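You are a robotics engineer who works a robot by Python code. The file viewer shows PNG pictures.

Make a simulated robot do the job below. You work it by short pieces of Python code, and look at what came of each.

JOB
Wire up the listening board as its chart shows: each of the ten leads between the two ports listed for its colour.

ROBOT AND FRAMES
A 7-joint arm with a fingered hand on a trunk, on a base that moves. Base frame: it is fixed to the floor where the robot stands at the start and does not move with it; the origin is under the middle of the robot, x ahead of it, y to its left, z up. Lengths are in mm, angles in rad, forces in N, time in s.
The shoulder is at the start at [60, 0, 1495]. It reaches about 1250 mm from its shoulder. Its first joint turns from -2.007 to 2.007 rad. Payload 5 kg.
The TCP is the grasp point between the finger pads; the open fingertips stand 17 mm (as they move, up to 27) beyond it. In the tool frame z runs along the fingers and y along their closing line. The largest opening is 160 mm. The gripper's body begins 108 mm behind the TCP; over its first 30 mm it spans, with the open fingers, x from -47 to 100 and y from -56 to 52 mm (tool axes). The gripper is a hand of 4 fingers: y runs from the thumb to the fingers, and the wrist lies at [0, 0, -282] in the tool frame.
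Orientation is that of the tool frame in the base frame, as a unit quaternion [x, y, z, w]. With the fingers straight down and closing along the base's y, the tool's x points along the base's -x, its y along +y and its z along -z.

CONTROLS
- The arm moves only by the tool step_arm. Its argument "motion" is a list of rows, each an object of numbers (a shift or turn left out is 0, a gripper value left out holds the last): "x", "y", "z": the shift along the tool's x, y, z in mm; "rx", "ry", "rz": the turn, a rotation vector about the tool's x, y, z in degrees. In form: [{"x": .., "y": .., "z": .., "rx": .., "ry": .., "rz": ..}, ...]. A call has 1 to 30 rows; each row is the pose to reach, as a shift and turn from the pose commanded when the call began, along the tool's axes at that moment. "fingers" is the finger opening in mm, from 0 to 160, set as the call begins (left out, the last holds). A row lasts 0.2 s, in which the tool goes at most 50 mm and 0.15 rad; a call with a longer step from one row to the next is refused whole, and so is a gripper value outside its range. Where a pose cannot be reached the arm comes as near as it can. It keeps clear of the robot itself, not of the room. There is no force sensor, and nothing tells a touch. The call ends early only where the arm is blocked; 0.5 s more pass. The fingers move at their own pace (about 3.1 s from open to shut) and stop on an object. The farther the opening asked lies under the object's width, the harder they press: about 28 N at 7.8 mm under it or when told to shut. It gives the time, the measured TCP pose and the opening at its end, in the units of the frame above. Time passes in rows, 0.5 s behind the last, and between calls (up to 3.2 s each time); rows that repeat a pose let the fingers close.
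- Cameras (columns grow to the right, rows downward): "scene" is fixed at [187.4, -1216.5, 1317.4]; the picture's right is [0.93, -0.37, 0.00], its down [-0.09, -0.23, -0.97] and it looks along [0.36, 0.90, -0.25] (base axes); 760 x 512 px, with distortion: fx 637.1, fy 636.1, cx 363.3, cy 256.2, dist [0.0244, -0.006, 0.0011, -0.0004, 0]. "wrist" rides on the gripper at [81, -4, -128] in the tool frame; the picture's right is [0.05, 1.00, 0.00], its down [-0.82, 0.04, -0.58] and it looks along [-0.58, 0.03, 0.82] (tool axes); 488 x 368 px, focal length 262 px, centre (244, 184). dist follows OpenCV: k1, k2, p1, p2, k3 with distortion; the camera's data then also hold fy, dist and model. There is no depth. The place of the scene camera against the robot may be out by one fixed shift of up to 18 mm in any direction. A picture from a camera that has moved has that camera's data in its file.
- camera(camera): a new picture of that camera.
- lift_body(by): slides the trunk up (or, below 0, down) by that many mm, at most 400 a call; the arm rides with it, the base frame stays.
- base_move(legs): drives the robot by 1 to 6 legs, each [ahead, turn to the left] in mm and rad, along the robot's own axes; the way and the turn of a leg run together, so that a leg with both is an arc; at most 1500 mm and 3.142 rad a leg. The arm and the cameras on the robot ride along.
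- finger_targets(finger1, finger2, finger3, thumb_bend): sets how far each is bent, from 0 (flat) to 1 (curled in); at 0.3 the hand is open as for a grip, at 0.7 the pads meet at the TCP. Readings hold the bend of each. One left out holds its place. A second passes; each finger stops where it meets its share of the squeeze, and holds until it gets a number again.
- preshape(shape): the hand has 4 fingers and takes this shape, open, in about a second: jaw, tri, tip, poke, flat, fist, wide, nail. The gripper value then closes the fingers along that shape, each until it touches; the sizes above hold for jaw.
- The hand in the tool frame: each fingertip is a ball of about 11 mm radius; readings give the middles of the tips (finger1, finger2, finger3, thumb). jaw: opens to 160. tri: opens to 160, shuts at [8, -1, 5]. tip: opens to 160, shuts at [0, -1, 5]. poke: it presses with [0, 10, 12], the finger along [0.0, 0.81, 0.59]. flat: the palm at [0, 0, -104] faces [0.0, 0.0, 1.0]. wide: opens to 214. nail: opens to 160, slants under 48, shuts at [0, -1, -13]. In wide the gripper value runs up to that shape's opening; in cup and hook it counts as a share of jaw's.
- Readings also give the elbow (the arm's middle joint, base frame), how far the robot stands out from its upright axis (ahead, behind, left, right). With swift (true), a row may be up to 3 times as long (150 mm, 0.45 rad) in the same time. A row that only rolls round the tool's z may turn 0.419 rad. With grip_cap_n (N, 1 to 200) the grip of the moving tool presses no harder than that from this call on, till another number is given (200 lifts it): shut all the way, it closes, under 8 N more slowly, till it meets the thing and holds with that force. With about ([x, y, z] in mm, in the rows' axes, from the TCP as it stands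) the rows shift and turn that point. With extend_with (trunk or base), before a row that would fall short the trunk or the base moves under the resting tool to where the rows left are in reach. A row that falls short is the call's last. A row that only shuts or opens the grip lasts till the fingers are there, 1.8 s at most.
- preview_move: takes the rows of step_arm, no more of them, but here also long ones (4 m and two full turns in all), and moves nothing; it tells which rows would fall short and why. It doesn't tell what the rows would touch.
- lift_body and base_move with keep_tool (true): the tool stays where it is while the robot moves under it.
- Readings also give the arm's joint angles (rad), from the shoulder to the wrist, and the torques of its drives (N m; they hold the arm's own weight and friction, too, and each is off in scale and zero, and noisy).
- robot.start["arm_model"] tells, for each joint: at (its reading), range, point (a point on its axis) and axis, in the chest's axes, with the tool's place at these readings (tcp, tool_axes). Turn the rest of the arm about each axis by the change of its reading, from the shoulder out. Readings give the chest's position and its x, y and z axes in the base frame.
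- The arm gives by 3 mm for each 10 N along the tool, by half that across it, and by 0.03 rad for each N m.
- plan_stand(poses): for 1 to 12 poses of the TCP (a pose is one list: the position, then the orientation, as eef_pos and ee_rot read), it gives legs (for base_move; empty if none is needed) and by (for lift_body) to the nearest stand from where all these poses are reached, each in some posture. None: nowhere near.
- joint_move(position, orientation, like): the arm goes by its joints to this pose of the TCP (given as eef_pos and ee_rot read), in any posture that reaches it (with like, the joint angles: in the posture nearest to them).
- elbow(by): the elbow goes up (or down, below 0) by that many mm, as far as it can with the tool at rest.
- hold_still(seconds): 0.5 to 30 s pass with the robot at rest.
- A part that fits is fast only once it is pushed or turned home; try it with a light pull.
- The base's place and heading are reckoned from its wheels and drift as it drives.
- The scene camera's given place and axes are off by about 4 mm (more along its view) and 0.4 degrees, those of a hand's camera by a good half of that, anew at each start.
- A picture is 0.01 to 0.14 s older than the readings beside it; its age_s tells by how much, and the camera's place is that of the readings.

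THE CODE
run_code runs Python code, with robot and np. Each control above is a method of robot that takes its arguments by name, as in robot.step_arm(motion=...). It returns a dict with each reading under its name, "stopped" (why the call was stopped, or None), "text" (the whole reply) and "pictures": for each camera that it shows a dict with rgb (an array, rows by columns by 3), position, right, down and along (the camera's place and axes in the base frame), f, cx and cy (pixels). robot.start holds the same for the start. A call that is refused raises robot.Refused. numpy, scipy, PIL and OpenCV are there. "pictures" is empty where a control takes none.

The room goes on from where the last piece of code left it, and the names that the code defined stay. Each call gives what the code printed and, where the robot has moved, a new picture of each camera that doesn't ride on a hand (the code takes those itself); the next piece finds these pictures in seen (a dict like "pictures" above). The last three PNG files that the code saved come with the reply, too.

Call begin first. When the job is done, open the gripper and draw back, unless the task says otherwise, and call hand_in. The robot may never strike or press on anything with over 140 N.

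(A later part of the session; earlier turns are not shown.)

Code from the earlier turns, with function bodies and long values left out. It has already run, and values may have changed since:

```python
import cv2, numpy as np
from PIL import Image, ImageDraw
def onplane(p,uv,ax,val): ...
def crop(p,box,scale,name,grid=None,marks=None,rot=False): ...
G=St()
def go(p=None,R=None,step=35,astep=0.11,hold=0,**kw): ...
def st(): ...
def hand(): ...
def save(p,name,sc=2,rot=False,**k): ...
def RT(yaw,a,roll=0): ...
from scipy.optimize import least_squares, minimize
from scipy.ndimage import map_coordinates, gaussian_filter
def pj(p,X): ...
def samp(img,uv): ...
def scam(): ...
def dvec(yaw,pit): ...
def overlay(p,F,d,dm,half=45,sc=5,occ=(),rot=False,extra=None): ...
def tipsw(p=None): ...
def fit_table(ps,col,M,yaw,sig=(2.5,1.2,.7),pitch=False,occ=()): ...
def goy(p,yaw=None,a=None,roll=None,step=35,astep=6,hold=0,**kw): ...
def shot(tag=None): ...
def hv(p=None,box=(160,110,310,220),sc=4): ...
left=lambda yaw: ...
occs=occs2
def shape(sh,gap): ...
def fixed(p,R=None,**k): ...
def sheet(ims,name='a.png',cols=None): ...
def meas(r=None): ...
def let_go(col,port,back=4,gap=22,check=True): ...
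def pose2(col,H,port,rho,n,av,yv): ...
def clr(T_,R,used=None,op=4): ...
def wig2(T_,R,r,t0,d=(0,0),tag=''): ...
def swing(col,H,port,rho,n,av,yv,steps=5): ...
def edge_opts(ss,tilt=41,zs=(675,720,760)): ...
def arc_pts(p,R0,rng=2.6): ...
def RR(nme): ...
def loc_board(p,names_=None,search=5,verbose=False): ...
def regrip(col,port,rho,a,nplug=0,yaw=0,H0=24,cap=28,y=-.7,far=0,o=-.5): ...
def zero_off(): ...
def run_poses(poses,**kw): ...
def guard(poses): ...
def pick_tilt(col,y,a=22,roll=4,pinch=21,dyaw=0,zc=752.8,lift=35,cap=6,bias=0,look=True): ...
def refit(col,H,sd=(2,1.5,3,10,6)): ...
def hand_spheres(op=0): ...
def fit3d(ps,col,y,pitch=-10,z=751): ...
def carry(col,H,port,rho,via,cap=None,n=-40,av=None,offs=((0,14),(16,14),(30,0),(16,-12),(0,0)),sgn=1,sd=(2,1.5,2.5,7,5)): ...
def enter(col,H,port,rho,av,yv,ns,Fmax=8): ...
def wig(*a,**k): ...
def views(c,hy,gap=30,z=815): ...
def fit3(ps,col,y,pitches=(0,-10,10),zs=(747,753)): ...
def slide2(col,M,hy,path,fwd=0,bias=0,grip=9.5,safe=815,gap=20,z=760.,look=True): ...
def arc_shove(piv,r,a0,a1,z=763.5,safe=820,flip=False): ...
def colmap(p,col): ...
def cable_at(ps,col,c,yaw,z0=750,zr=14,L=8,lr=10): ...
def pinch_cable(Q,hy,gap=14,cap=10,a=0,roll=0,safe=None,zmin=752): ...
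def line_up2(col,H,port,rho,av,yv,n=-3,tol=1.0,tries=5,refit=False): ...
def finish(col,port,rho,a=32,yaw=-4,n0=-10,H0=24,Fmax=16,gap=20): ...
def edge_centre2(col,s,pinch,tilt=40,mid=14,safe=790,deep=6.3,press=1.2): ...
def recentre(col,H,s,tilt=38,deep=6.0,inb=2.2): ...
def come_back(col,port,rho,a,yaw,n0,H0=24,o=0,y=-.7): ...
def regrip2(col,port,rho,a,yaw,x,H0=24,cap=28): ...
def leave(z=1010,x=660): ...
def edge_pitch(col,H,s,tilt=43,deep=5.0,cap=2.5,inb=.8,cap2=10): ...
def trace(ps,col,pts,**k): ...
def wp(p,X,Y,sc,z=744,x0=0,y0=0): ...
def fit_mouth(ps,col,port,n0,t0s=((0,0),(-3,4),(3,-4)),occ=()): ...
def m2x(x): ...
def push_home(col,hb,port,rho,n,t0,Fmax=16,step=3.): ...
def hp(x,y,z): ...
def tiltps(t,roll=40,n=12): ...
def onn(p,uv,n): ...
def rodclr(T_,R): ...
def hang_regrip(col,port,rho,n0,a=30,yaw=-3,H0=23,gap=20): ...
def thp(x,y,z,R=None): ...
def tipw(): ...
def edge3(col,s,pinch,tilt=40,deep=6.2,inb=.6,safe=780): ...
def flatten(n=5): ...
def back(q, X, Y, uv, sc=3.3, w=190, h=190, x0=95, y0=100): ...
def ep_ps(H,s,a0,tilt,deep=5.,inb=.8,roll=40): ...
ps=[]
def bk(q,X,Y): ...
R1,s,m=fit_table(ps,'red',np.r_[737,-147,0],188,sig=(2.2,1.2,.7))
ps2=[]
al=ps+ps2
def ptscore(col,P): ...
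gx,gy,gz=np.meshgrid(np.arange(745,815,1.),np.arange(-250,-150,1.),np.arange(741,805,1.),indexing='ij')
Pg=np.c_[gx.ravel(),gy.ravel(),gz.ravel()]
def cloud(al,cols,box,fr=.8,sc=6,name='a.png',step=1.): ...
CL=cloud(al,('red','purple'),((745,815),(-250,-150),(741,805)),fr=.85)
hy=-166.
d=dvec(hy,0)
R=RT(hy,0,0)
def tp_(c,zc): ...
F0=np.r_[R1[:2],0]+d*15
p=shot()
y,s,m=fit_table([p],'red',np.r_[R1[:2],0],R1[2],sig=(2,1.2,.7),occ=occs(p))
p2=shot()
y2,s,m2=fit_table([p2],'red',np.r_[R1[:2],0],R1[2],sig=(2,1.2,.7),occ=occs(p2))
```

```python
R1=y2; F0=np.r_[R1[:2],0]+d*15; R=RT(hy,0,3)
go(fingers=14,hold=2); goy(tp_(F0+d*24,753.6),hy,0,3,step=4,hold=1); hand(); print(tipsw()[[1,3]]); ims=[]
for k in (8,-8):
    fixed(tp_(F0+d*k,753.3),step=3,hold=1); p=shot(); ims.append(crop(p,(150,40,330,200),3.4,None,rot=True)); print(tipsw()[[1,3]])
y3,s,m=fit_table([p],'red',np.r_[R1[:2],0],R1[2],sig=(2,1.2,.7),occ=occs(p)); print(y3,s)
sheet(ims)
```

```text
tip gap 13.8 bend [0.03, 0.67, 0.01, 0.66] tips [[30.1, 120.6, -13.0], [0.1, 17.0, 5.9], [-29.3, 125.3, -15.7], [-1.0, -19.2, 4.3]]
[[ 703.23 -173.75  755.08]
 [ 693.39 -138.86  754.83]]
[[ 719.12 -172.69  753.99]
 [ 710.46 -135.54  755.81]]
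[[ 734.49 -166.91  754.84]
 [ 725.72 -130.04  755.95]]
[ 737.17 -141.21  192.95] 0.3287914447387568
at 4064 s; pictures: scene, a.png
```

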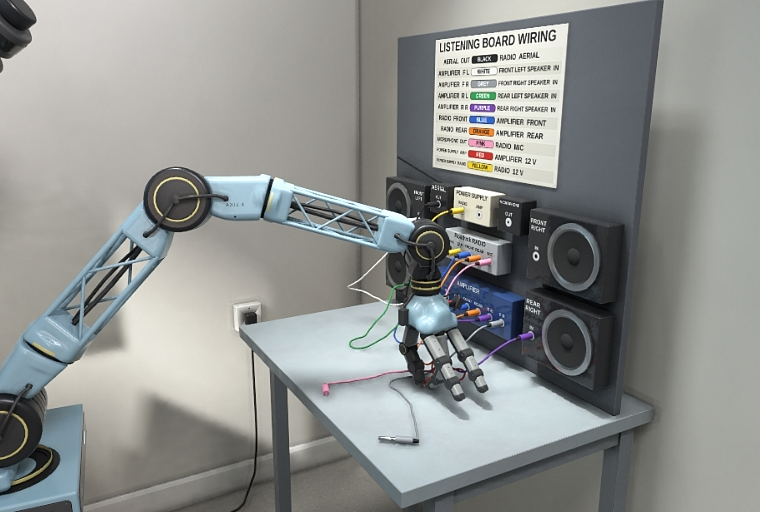

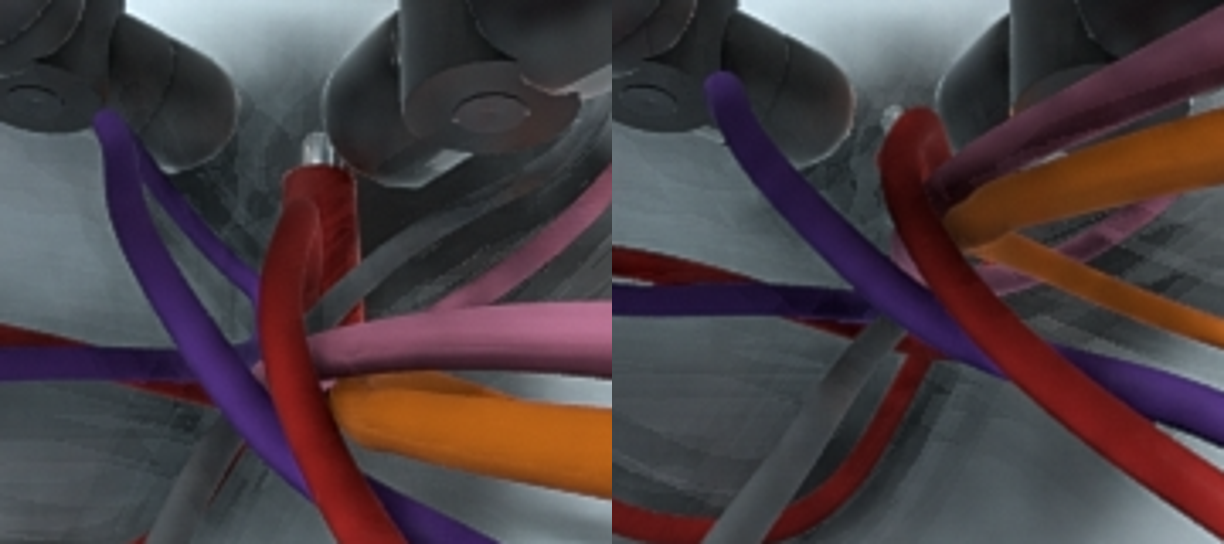

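```python
p=shot(); Pt=onplane(p,(248.0,168.2),2,746.5); tw=tipsw(); mid=(tw[1]+tw[3])/2; print(Pt,mid,(Pt-mid)@d,(Pt-mid)@left(hy))
sheet([crop(p,(205,120,295,200),7,None,rot=True),crop(scam(),(380,320,500,420),5.6,None)])
```

```text
[ 725.29 -152.68  746.5 ] [ 730.11 -148.48  755.39] 5.685560152944377 2.9149192128520784
at 4064 s; pictures: a.png
```

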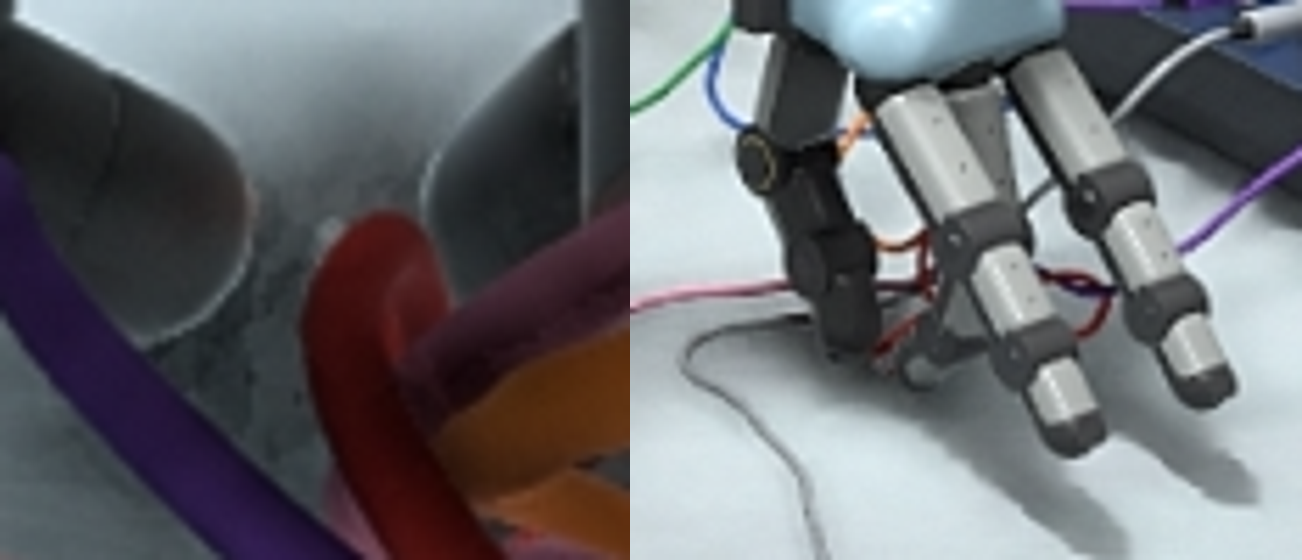

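```python
go(fingers=22,hold=3); c=np.r_[mid[:2],0]-left(hy)*1.5
fixed(tp_(c,753.3),step=3,hold=1); ims=[crop(shot(),(195,110,305,210),5,None,rot=True)]
fixed(tp_(c-d*12,753.3),step=3,hold=1); p=shot(); tw=tipsw(); mid=(tw[1]+tw[3])/2; print(tw[[1,3]])
sheet(ims+[crop(p,(195,110,305,210),5,None,rot=True),crop(scam(),(380,320,500,420),5,None)])
```

```text
[[ 745.93 -165.27  753.91]
 [ 733.82 -120.41  754.41]]
at 4068 s; pictures: scene, a.png
```

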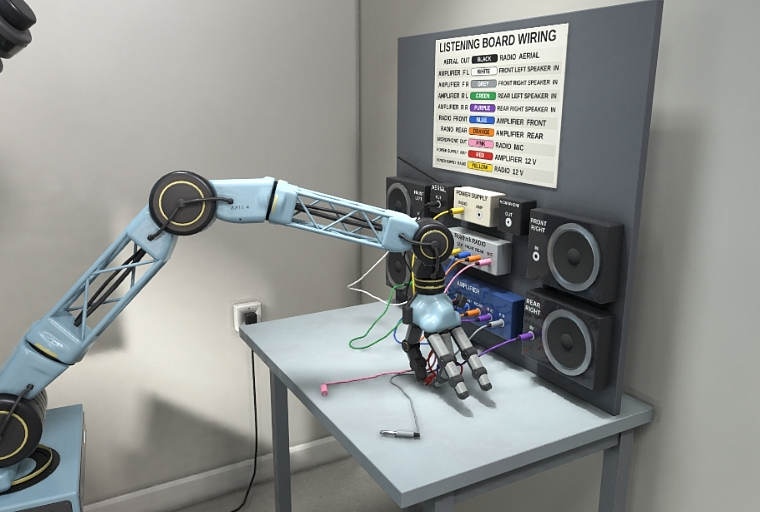

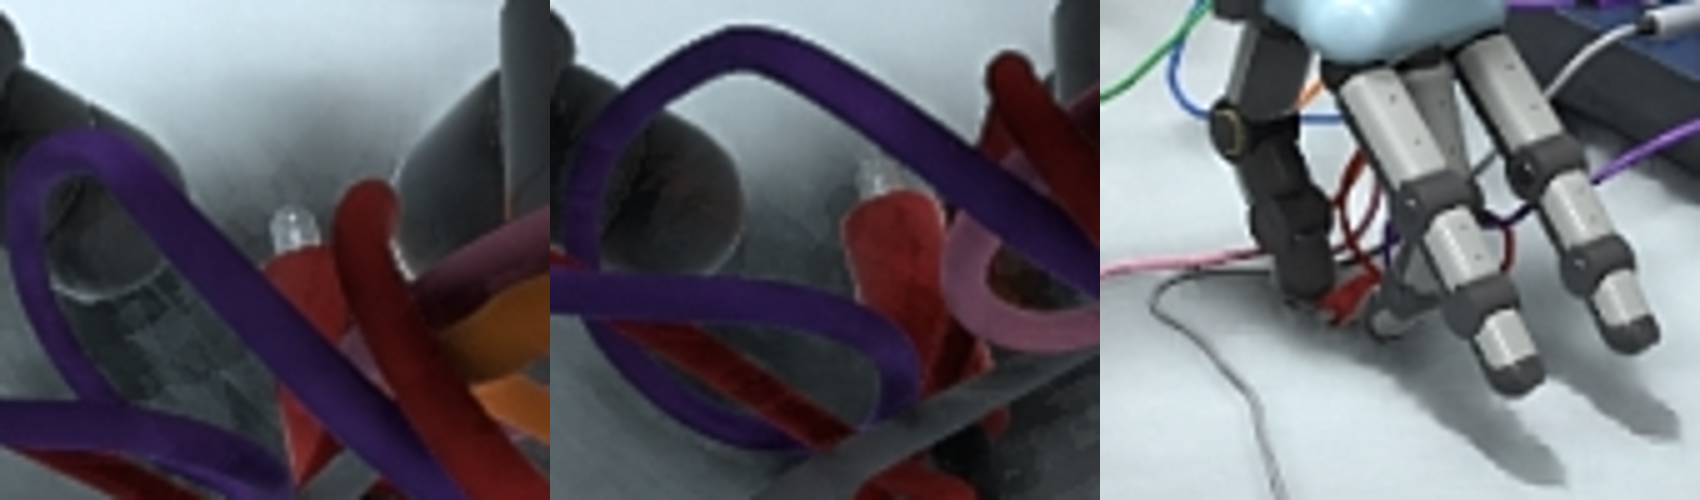

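```python
Pt=onplane(p,(240.0,178.),2,746.5); print(Pt,(Pt-mid)@d,(Pt-mid)@left(hy))
c=np.r_[mid[:2],0]-d*5-left(hy)*1.0
fixed(tp_(c,752.8),step=3,hold=1); go(fingers=0,grip_cap_n=7,hold=4); hand(); print(tipsw()[[1,3]]); ims=[crop(shot(),(195,110,305,210),4.5,None,rot=True)]
goy(tp_(c+d*22,753.5),step=5,hold=1); ims.append(crop(shot(),(195,110,305,210),4.5,None,rot=True))
goy(tp_(c+d*48,754),step=5,hold=1); hand(); p=shot()
sheet(ims+[crop(p,(195,110,305,210),4.5,None,rot=True),save(p,None,1.2,rot=True)])
```

```text
[ 727.21 -145.01  746.5 ] 12.817722032186621 -0.9647230785828883
tip gap 8.0 bend [0.17, 0.7, 0.17, 0.67] tips [[30.4, 107.3, -1.8], [0.6, 11.3, 5.6], [-30.0, 107.0, -1.6], [0.3, -18.0, 3.6]]
[[ 748.04 -152.57  755.94]
 [ 740.65 -124.16  756.55]]
tip gap 0.0 bend [0.09, 0.7, 0.12, 0.7] tips [[30.3, 114.8, -6.6], [-0.2, 9.4, 6.9], [-29.9, 110.8, -4.4], [0.2, -9.3, 3.6]]
at 4074 s; pictures: scene, a.png
```

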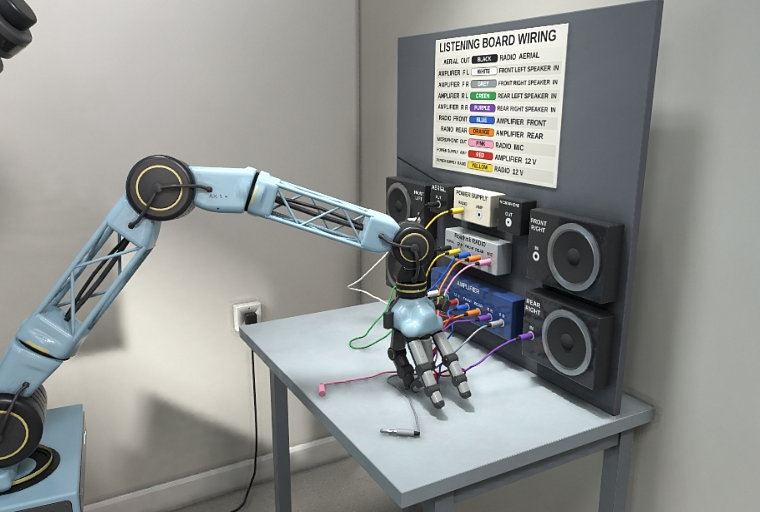

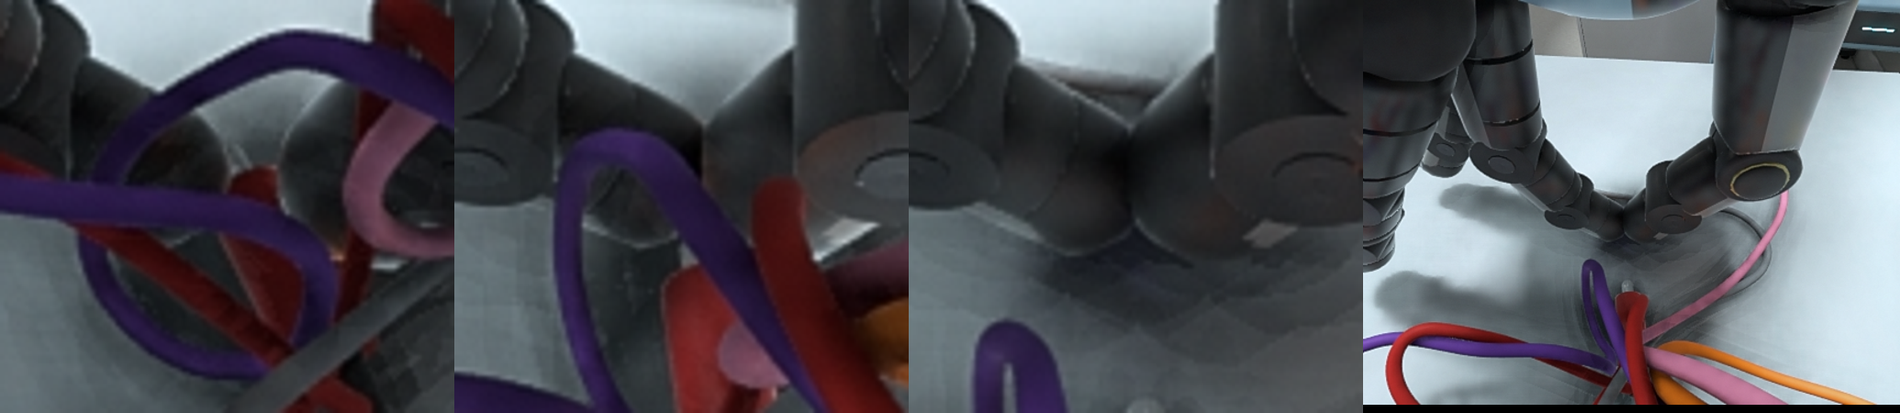

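```python
go(fingers=20,grip_cap_n=200,hold=2); goy([680,-165,800],hy,-8,0,step=10); shape('nail',60); G.mode='nail'
ps=[]
for P,yw,a_,r_ in (((715,-185,830),-170,-15,0),((715,-215,835),-150,-12,-15),((705,-130,835),-195,-15,15)):
    goy(P,yw,a_,r_,step=15,hold=2); ps.append(shot())
ims=[]
for q in ps:
    uv=pj(q,[755,-155,765]).ravel(); ims.append(crop(q,(uv[0]-105,max(uv[1]-100,0),uv[0]+105,max(uv[1]-100,0)+190),3.0,None,rot=True))
sheet(ims)
```

```text
at 4089 s; pictures: scene, a.png
```

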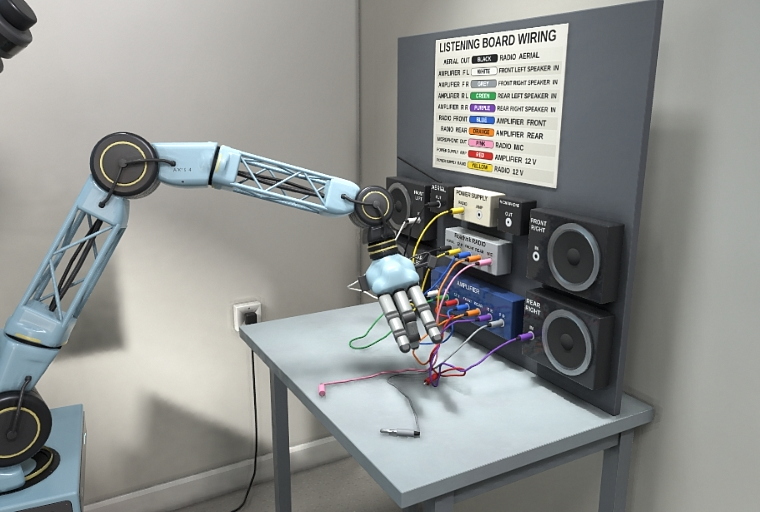

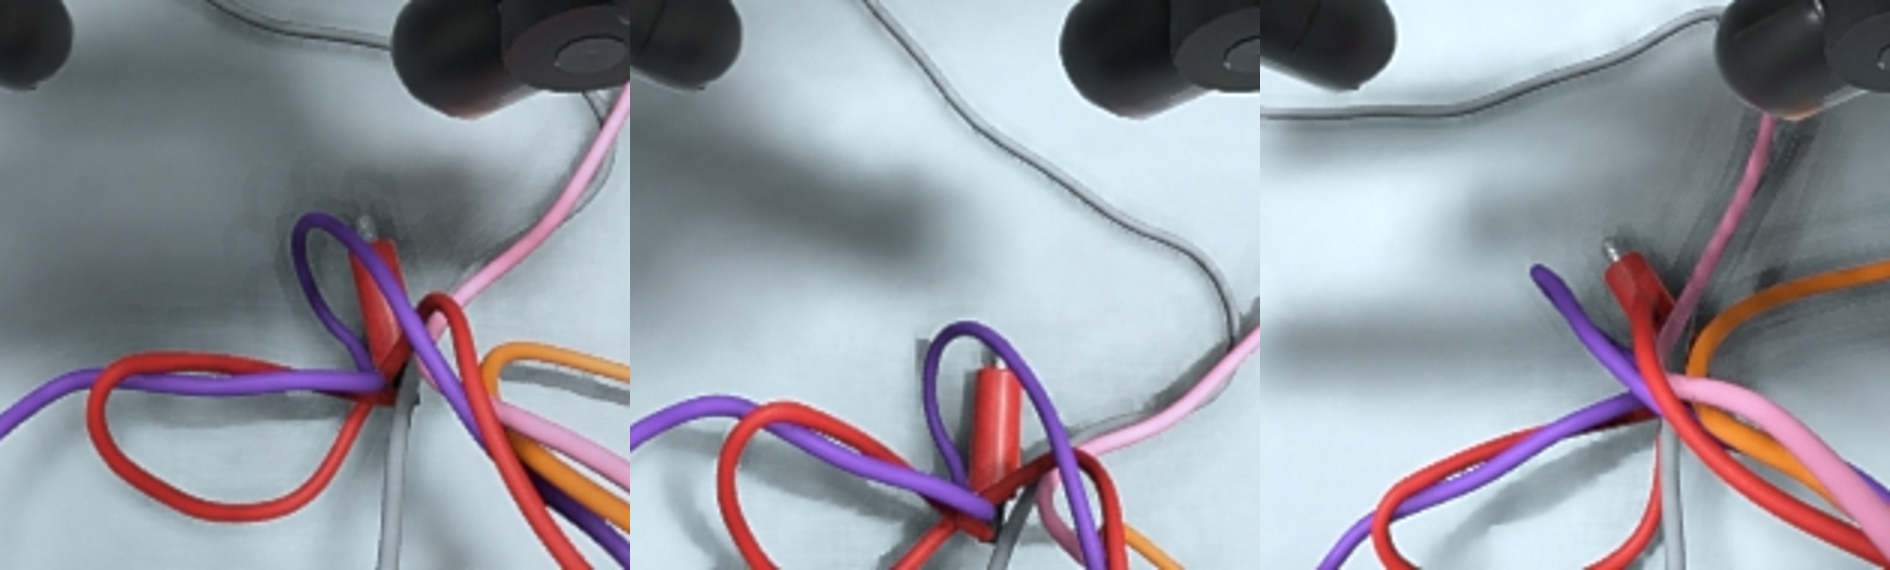

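```python
for P,yw,a_,r_ in (((730,-205,835),-175,-40,0),((745,-190,850),-235,-10,0)):
    goy(P,yw,a_,r_,step=15,hold=2); ps.append(shot())
CL=cloud(ps,('red','purple'),((715,825),(-250,-130),(741,825)),fr=.88,sc=5.2,step=1.25)
```

```text
red 1.0 3899
purple 0.99 5513
at 4095 s; pictures: scene, a.png
```

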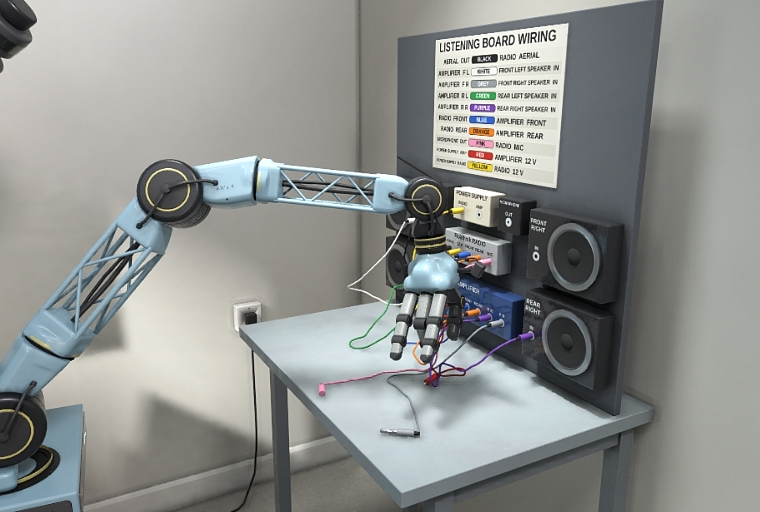

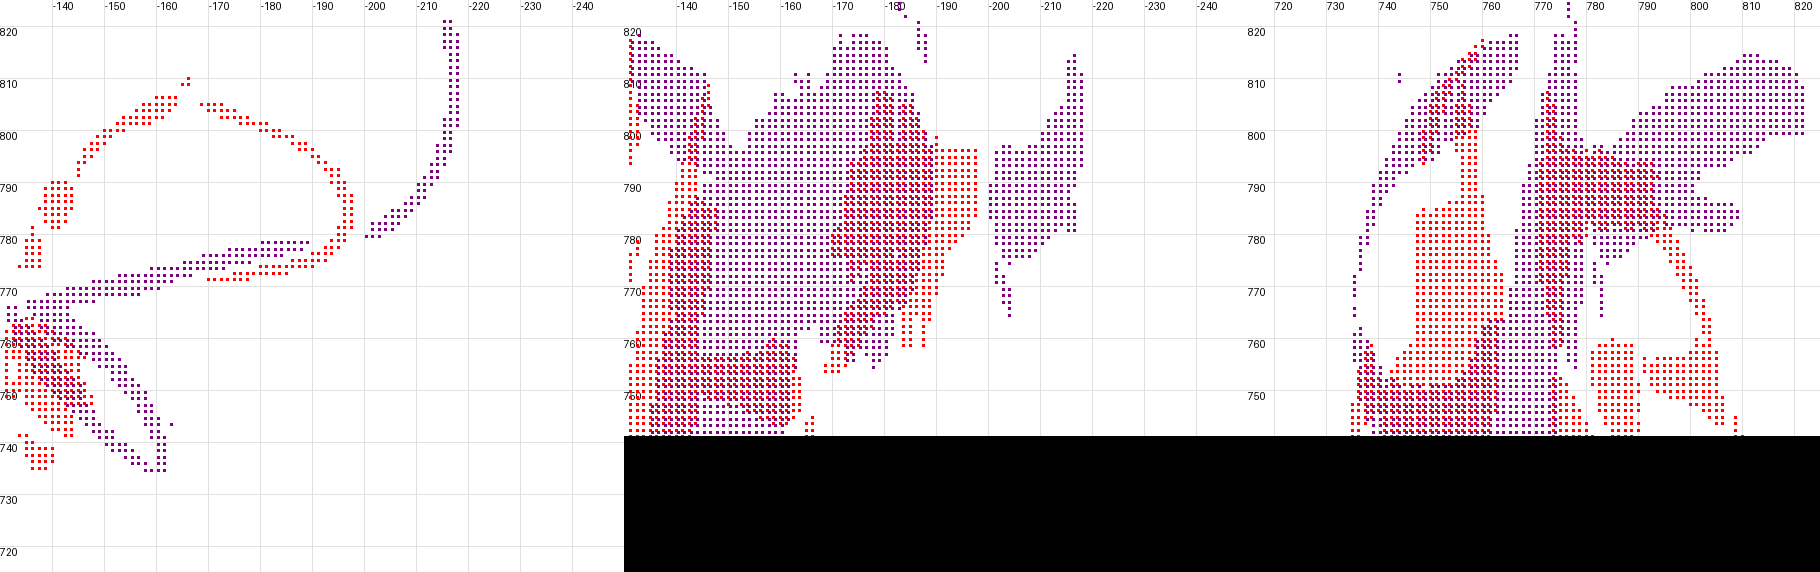

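```python
def line3(al,col,Q,dv,L=7,rng=8):
    dv=np.array(dv,float); dv/=np.linalg.norm(dv); e1=np.cross(dv,[0,0,1]); e1/=np.linalg.norm(e1); e2=np.cross(e1,dv); t=np.linspace(-L,L,7)[:,None]
    CM=[gaussian_filter(colmap(q,col),2.0) for q in al]
    def sc(x):
        d_=dv+e1*x[2]+e2*x[3]; P=np.array(Q)+e1*x[0]+e2*x[1]+t*d_/np.linalg.norm(d_)
        return np.mean([samp(c,pj(q,P)).mean() for q,c in zip(al,CM)])
    b=max((sc([a,b_,0,0]),a,b_) for a in np.arange(-rng,rng+.1,1.) for b_ in np.arange(-rng,rng+.1,1.))
    r=minimize(lambda x:-sc(x*[1,1,.1,.1]),[b[1],b[2],0,0],method='Nelder-Mead',options=dict(initial_simplex=np.array([b[1],b[2],0,0])+np.vstack([np.zeros(4),np.eye(4)]))); x=r.x*[1,1,.1,.1]
    Qn=np.array(Q)+e1*x[0]+e2*x[1]; d_=dv+e1*x[2]+e2*x[3]; d_/=np.linalg.norm(d_); print(col,Qn.round(1),d_.round(2),round(-r.fun,2),[round(float(samp(c,pj(q,Qn+t*d_)).mean()),2) for q,c in zip(al,CM)]); return Qn,d_
shape('tip',12); G.mode='tip'
goy([790,-200,830],-255,0,0,step=12,hold=2); ps.append(shot()); st()
for Q,dv in (((795,-191,780),(.5,.6,-.6)),((800.5,-180,768),(.25,.7,-.65)),((803,-170,759),(.1,.8,-.55))): line3(ps,'red',Q,dv)
save(ps[-1],'a.png',2,rot=True,marks=pj(ps[-1],np.array([[800.5,-180,768],[795,-191,780]])))
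```

```text
t 4101.3 pos [ 788.1 -201.   829.6] err [-4.   -1.96 -0.52] rerr(deg) [-0.01  0.73  0.11] gap 12.4 q [0.038, 0.864, -0.552, 0.747, 0.403, 1.618, 2.477]
red [ 795.  -190.1  780.9] [ 0.44  0.59 -0.68] 0.54 [0.71, 0.74, 0.07, 0.53, 0.66, 0.53]
red [ 800.8 -179.5  768.7] [ 0.3   0.7  -0.65] 0.45 [0.68, 0.79, 0.0, 0.57, 0.6, 0.09]
red [ 804.7 -172.   756.3] [ 0.22  0.34 -0.91] 0.44 [0.74, 0.85, 0.0, 0.58, 0.47, 0.0]
at 4101 s; pictures: scene, a.png
```

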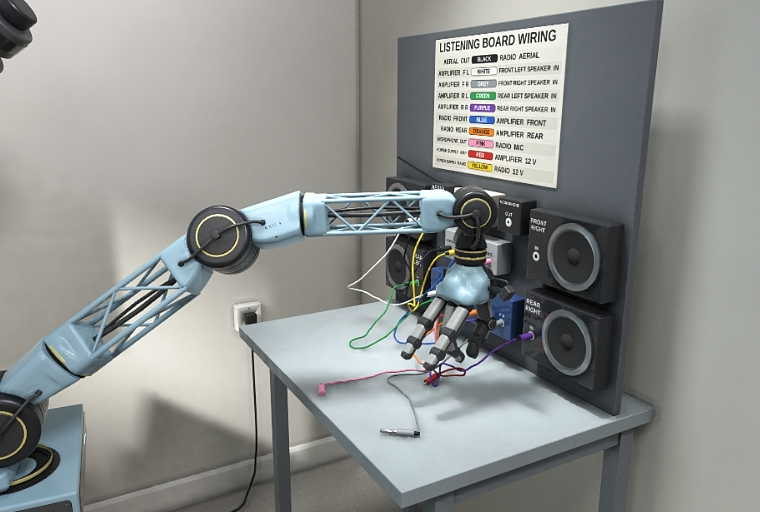

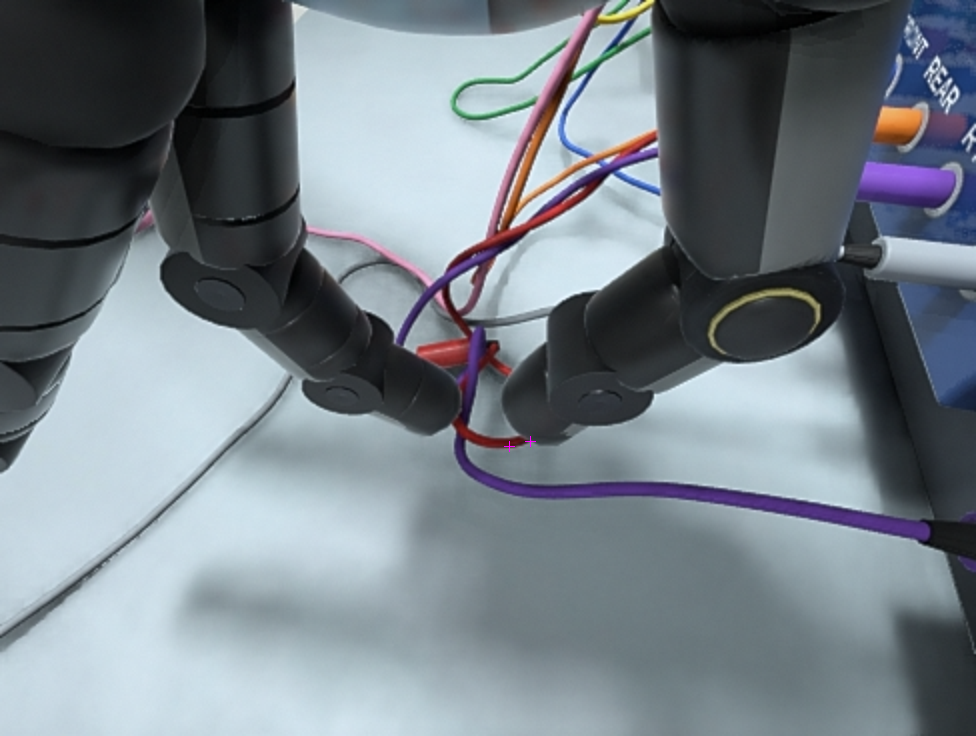

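```python
hy=-260; R=RT(hy,0,-4); Q=np.array([801.5,-179.0,767.5]); T_=Q-R.apply([0,-1.2,5.5]); ims=[]
goy(T_+[4,0,35],hy,0,-4,step=8,hold=1); ims.append(hv(box=(170,90,310,220),sc=3.2))
goy(T_+[4,0,14],step=5,hold=1); ims.append(hv(box=(170,90,310,220),sc=3.2))
fixed(T_,step=4,hold=1); print(meas()[0]-T_,tipsw()[[1,3]]); ims.append(hv(box=(170,90,310,220),sc=3.2))
sheet(ims+[crop(scam(),(400,320,520,420),4.1,None)])
```

```text
[-0.14 -0.43  0.6 ] [[ 786.62 -182.15  768.19]
 [ 817.54 -176.66  770.66]]
at 4106 s; pictures: scene, a.png
```

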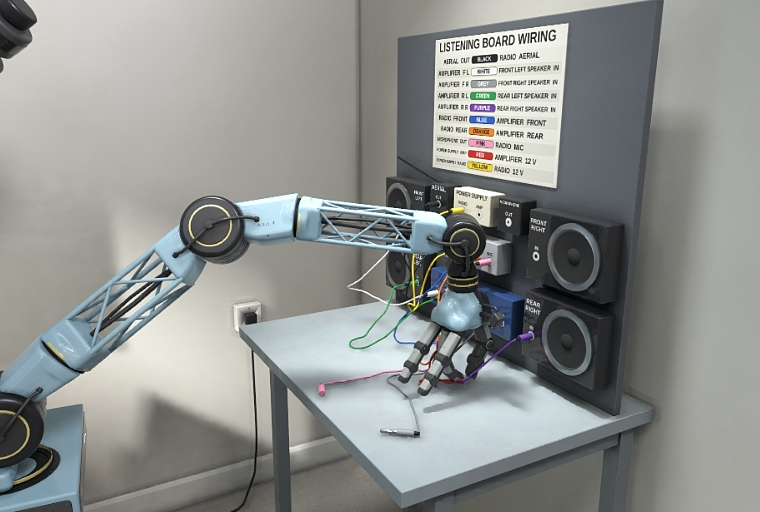

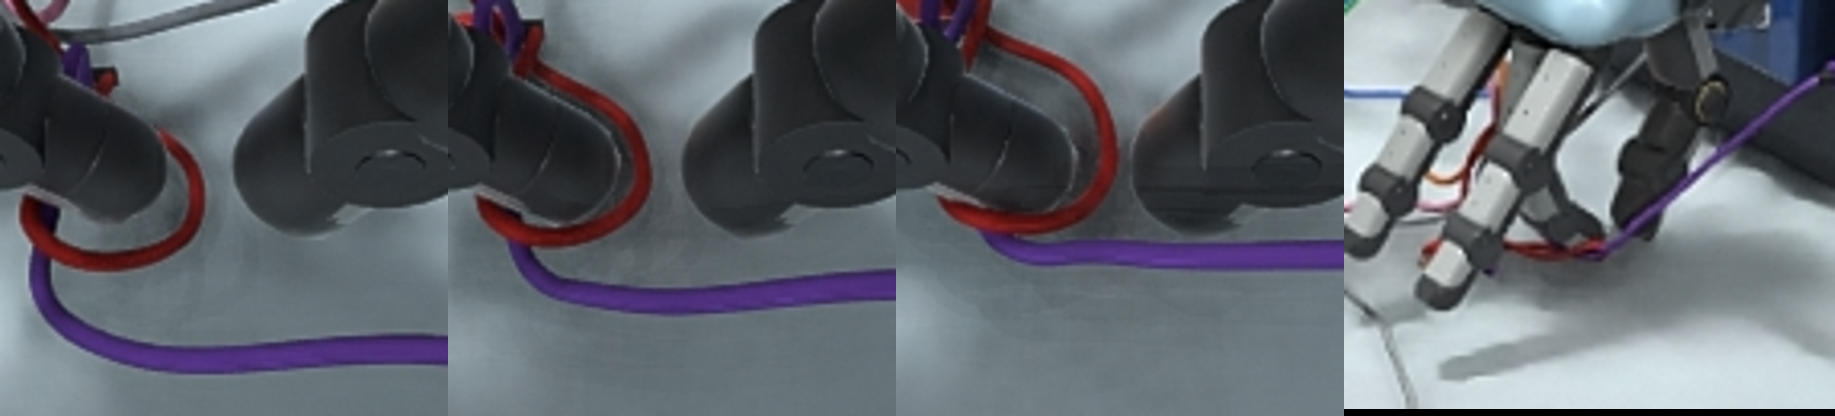

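```python
p=shot(); s=scam(); tw=tipsw()
uvr=(310-(1108-896)/3.2-.5,220-150/3.2-.5)
cand=np.array([onplane(p,uvr,2,z) for z in (770,765,760,755,750,745)]); print(cand)
sheet([crop(s,(440,355,490,395),14,None,marks=pj(s,np.vstack([cand,tw[[1,3]]]))),crop(p,(200,130,290,210),7,None,rot=True)])
```

```text
[[ 801.4  -176.64  770.  ]
 [ 800.99 -173.42  765.  ]
 [ 800.59 -170.2   760.  ]
 [ 800.18 -166.98  755.  ]
 [ 799.77 -163.76  750.  ]
 [ 799.36 -160.54  745.  ]]
at 4106 s; pictures: a.png
```

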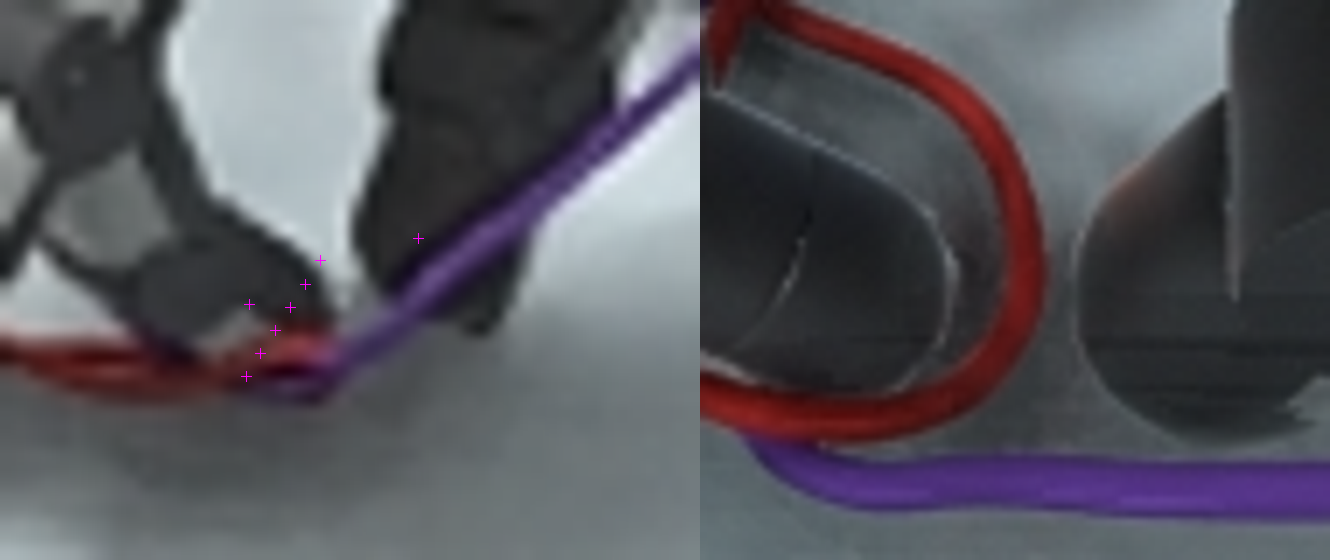

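```python
R=RT(hy,0,5); Q=np.array([802.0,-176.0,758.5]); T_=Q-R.apply([0,-1.2,5.5]); ims=[]
goy(T_+[0,0,4],hy,0,5,step=3,astep=3,hold=1); fixed(T_,step=3,hold=1); print(meas()[0]-T_,tipsw()[[1,3]]); ims.append(hv(box=(190,110,300,220),sc=4))
go(fingers=0,grip_cap_n=12,hold=3); hand(); ims.append(hv(box=(190,110,300,220),sc=4))
go(G.p+[0,0,18],step=4,hold=1); ims.append(hv(box=(190,110,300,220),sc=4))
sheet(ims+[crop(scam(),(400,320,520,420),4.4,None)])
```

```text
[ 0.51 -0.28  2.72] [[ 784.87 -179.65  761.9 ]
 [ 818.9  -173.45  761.25]]
tip gap 0.0 bend [0.13, 0.71, 0.12, 0.7] tips [[30.3, 109.5, -2.9], [-0.3, 7.9, 7.9], [-30.2, 112.9, -6.1], [-0.3, -13.5, 5.1]]
at 4111 s; pictures: scene, a.png
```

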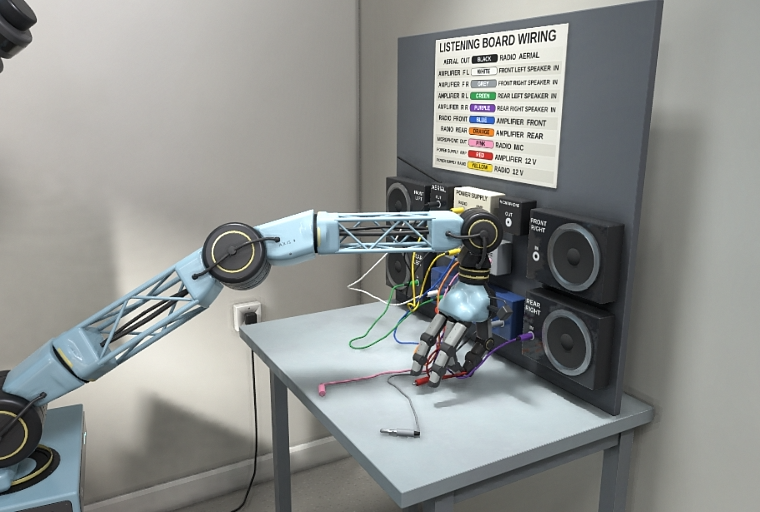

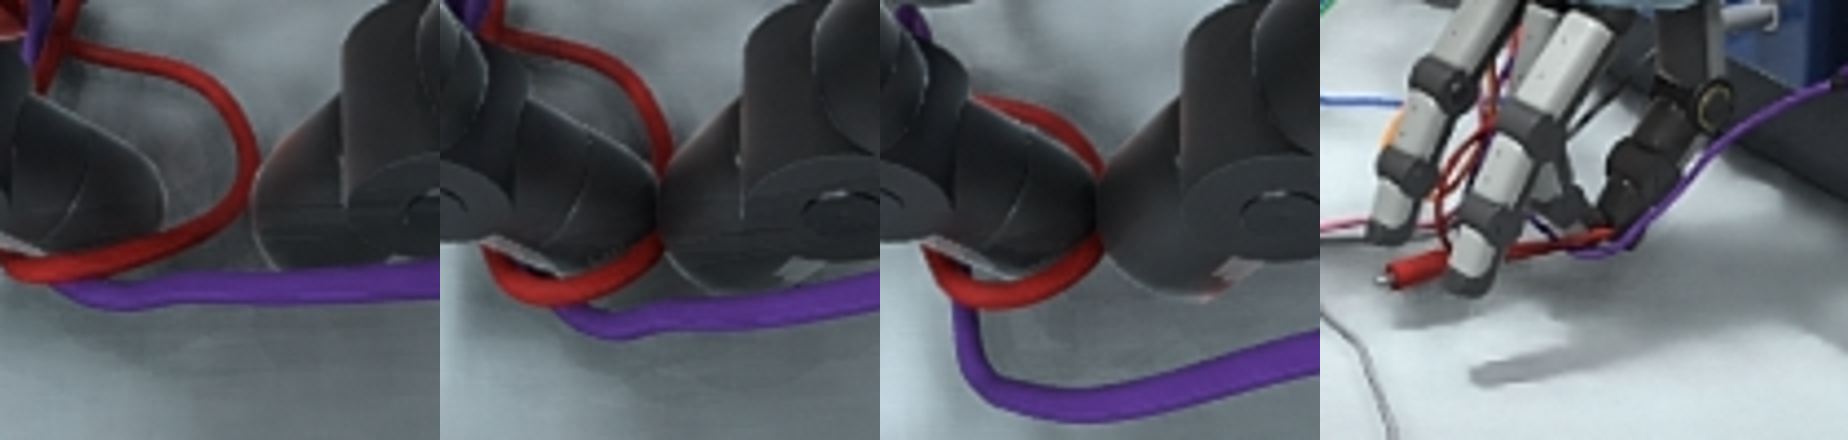

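```python
ims=[]
for P in ([795,-190,815],[780,-215,860],[760,-235,900]):
    goy(P,-250,0,3,step=6,astep=4,hold=2); ims+=[hv(box=(150,70,340,260),sc=2.2),crop(scam(),(390,290,530,420),3.2,None)]
sheet(ims,cols=4)
```

```text
at 4118 s; pictures: scene, a.png
```

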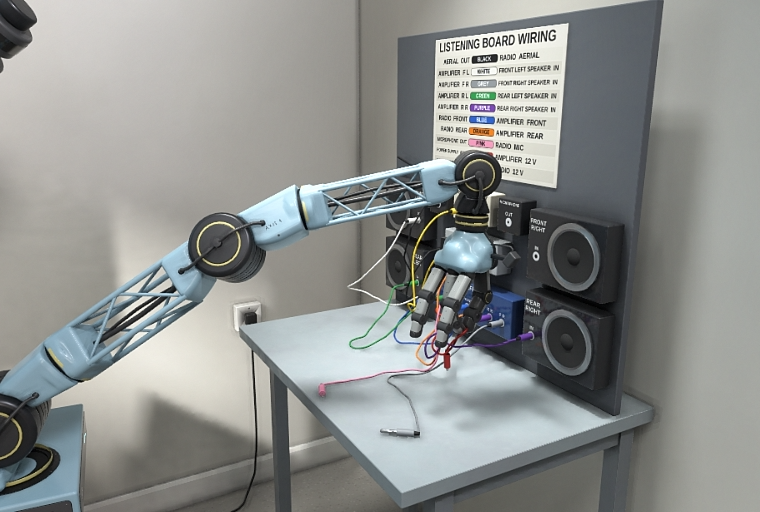

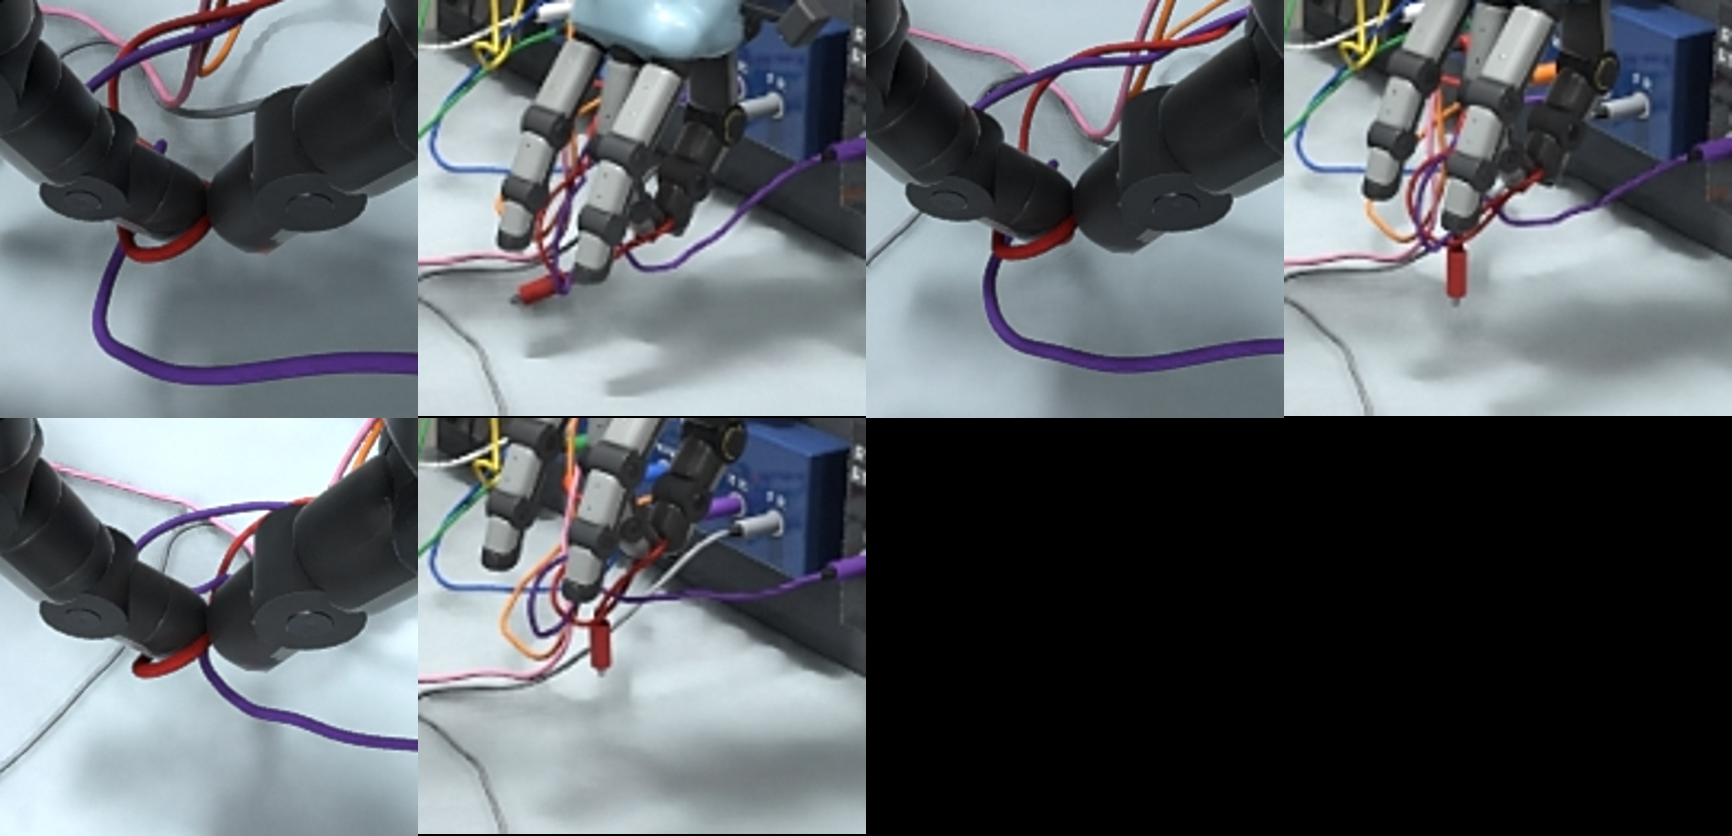

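```python
ims=[]
for P in ([710,-230,905],[660,-222,900]):
    goy(P,-255,0,3,step=6,astep=4,hold=2); ims+=[save(shot(),None,1.1,rot=True),crop(scam(),(350,280,540,450),2.5,None)]
sheet(ims,cols=4)
```

```text
at 4123 s; pictures: scene, a.png
```

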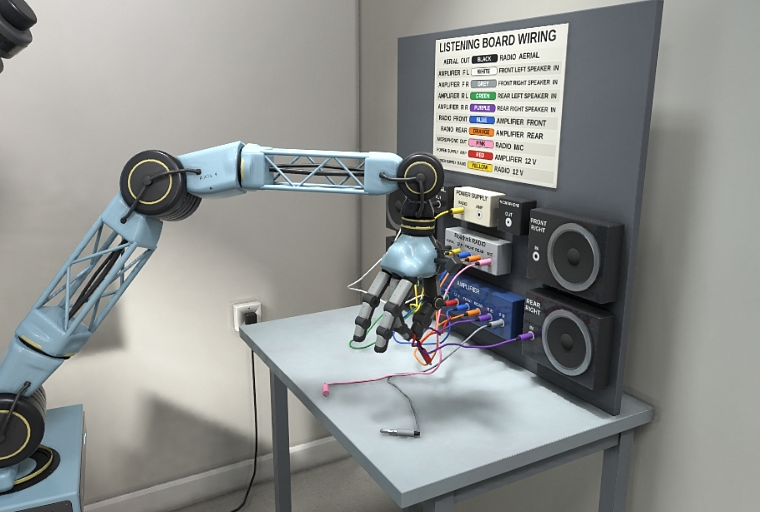

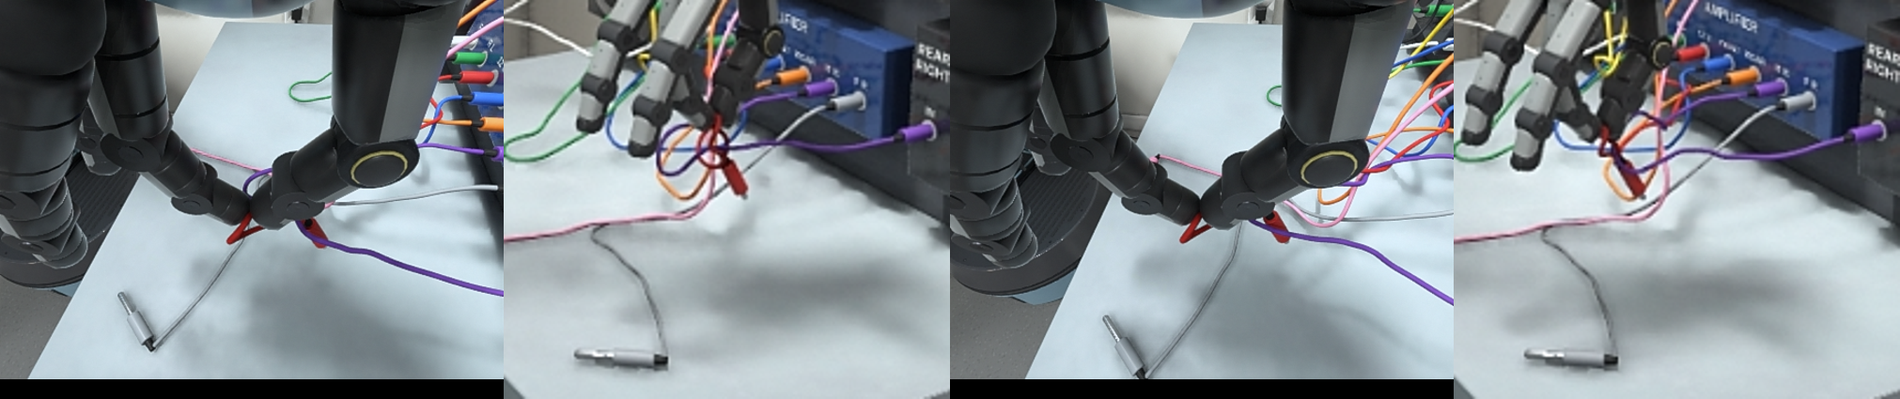

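```python
s=scam(); p=shot()
sheet([crop(s,(390,300,480,380),10,None),crop(p,(100,80,300,260),4.4,None,rot=True)])
```

```text
at 4123 s; pictures: a.png
```

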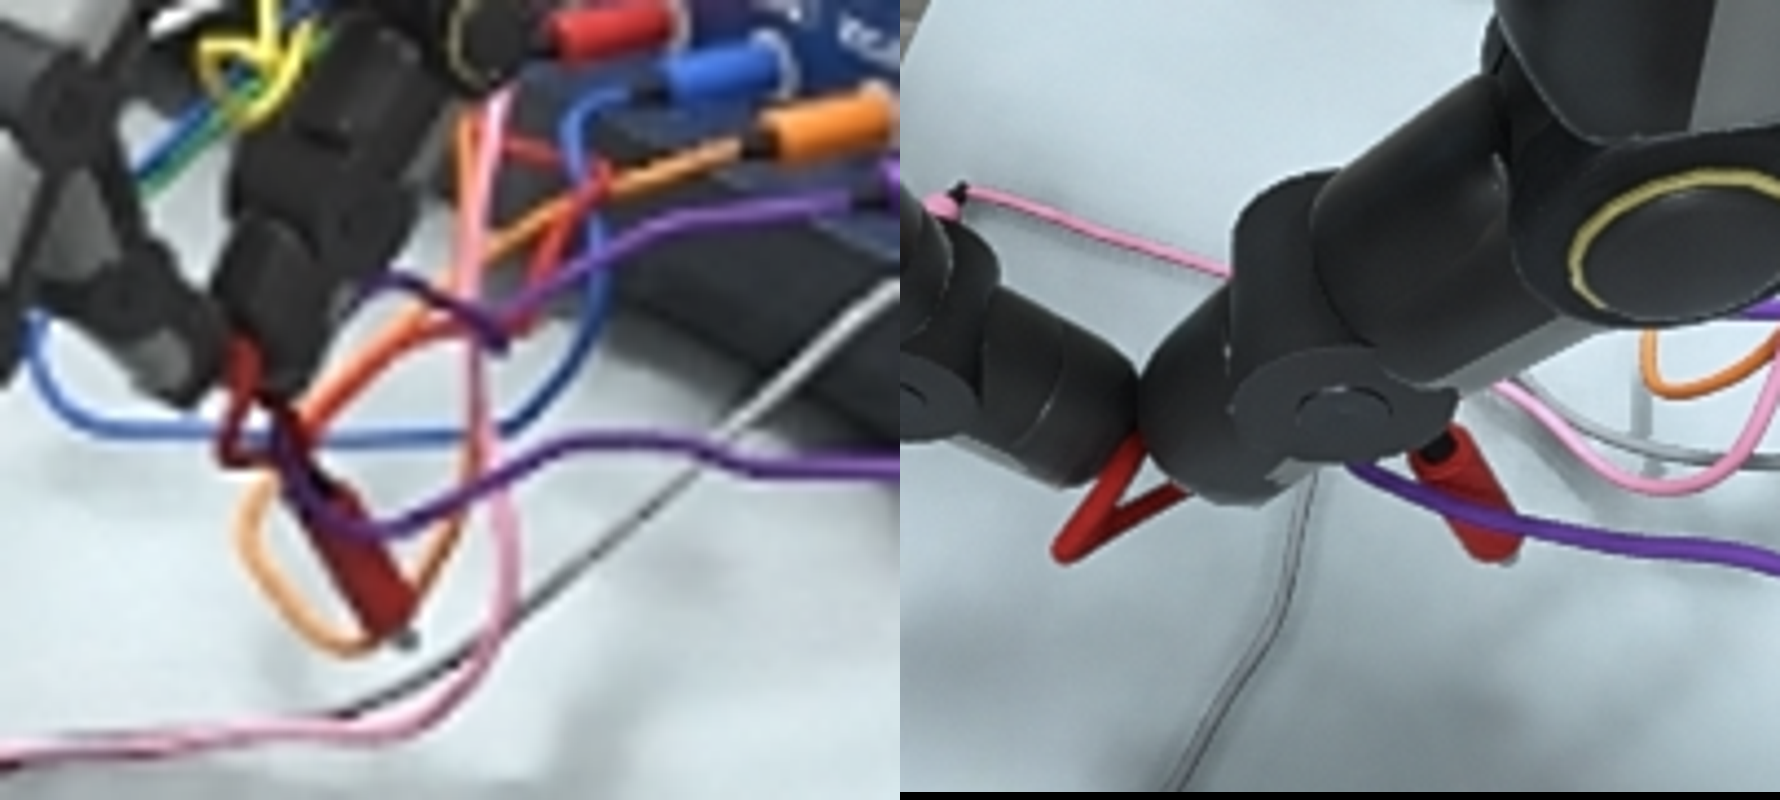

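```python
ims=[]
for P,r_ in (([700,-250,935],3),([705,-290,960],3)):
    goy(P,-258,0,r_,step=5,astep=4,hold=2); ims+=[crop(shot(),(100,60,300,260),2.6,None,rot=True),crop(scam(),(400,280,520,385),5,None)]
sheet(ims,cols=2)
```

```text
at 4128 s; pictures: scene, a.png
```

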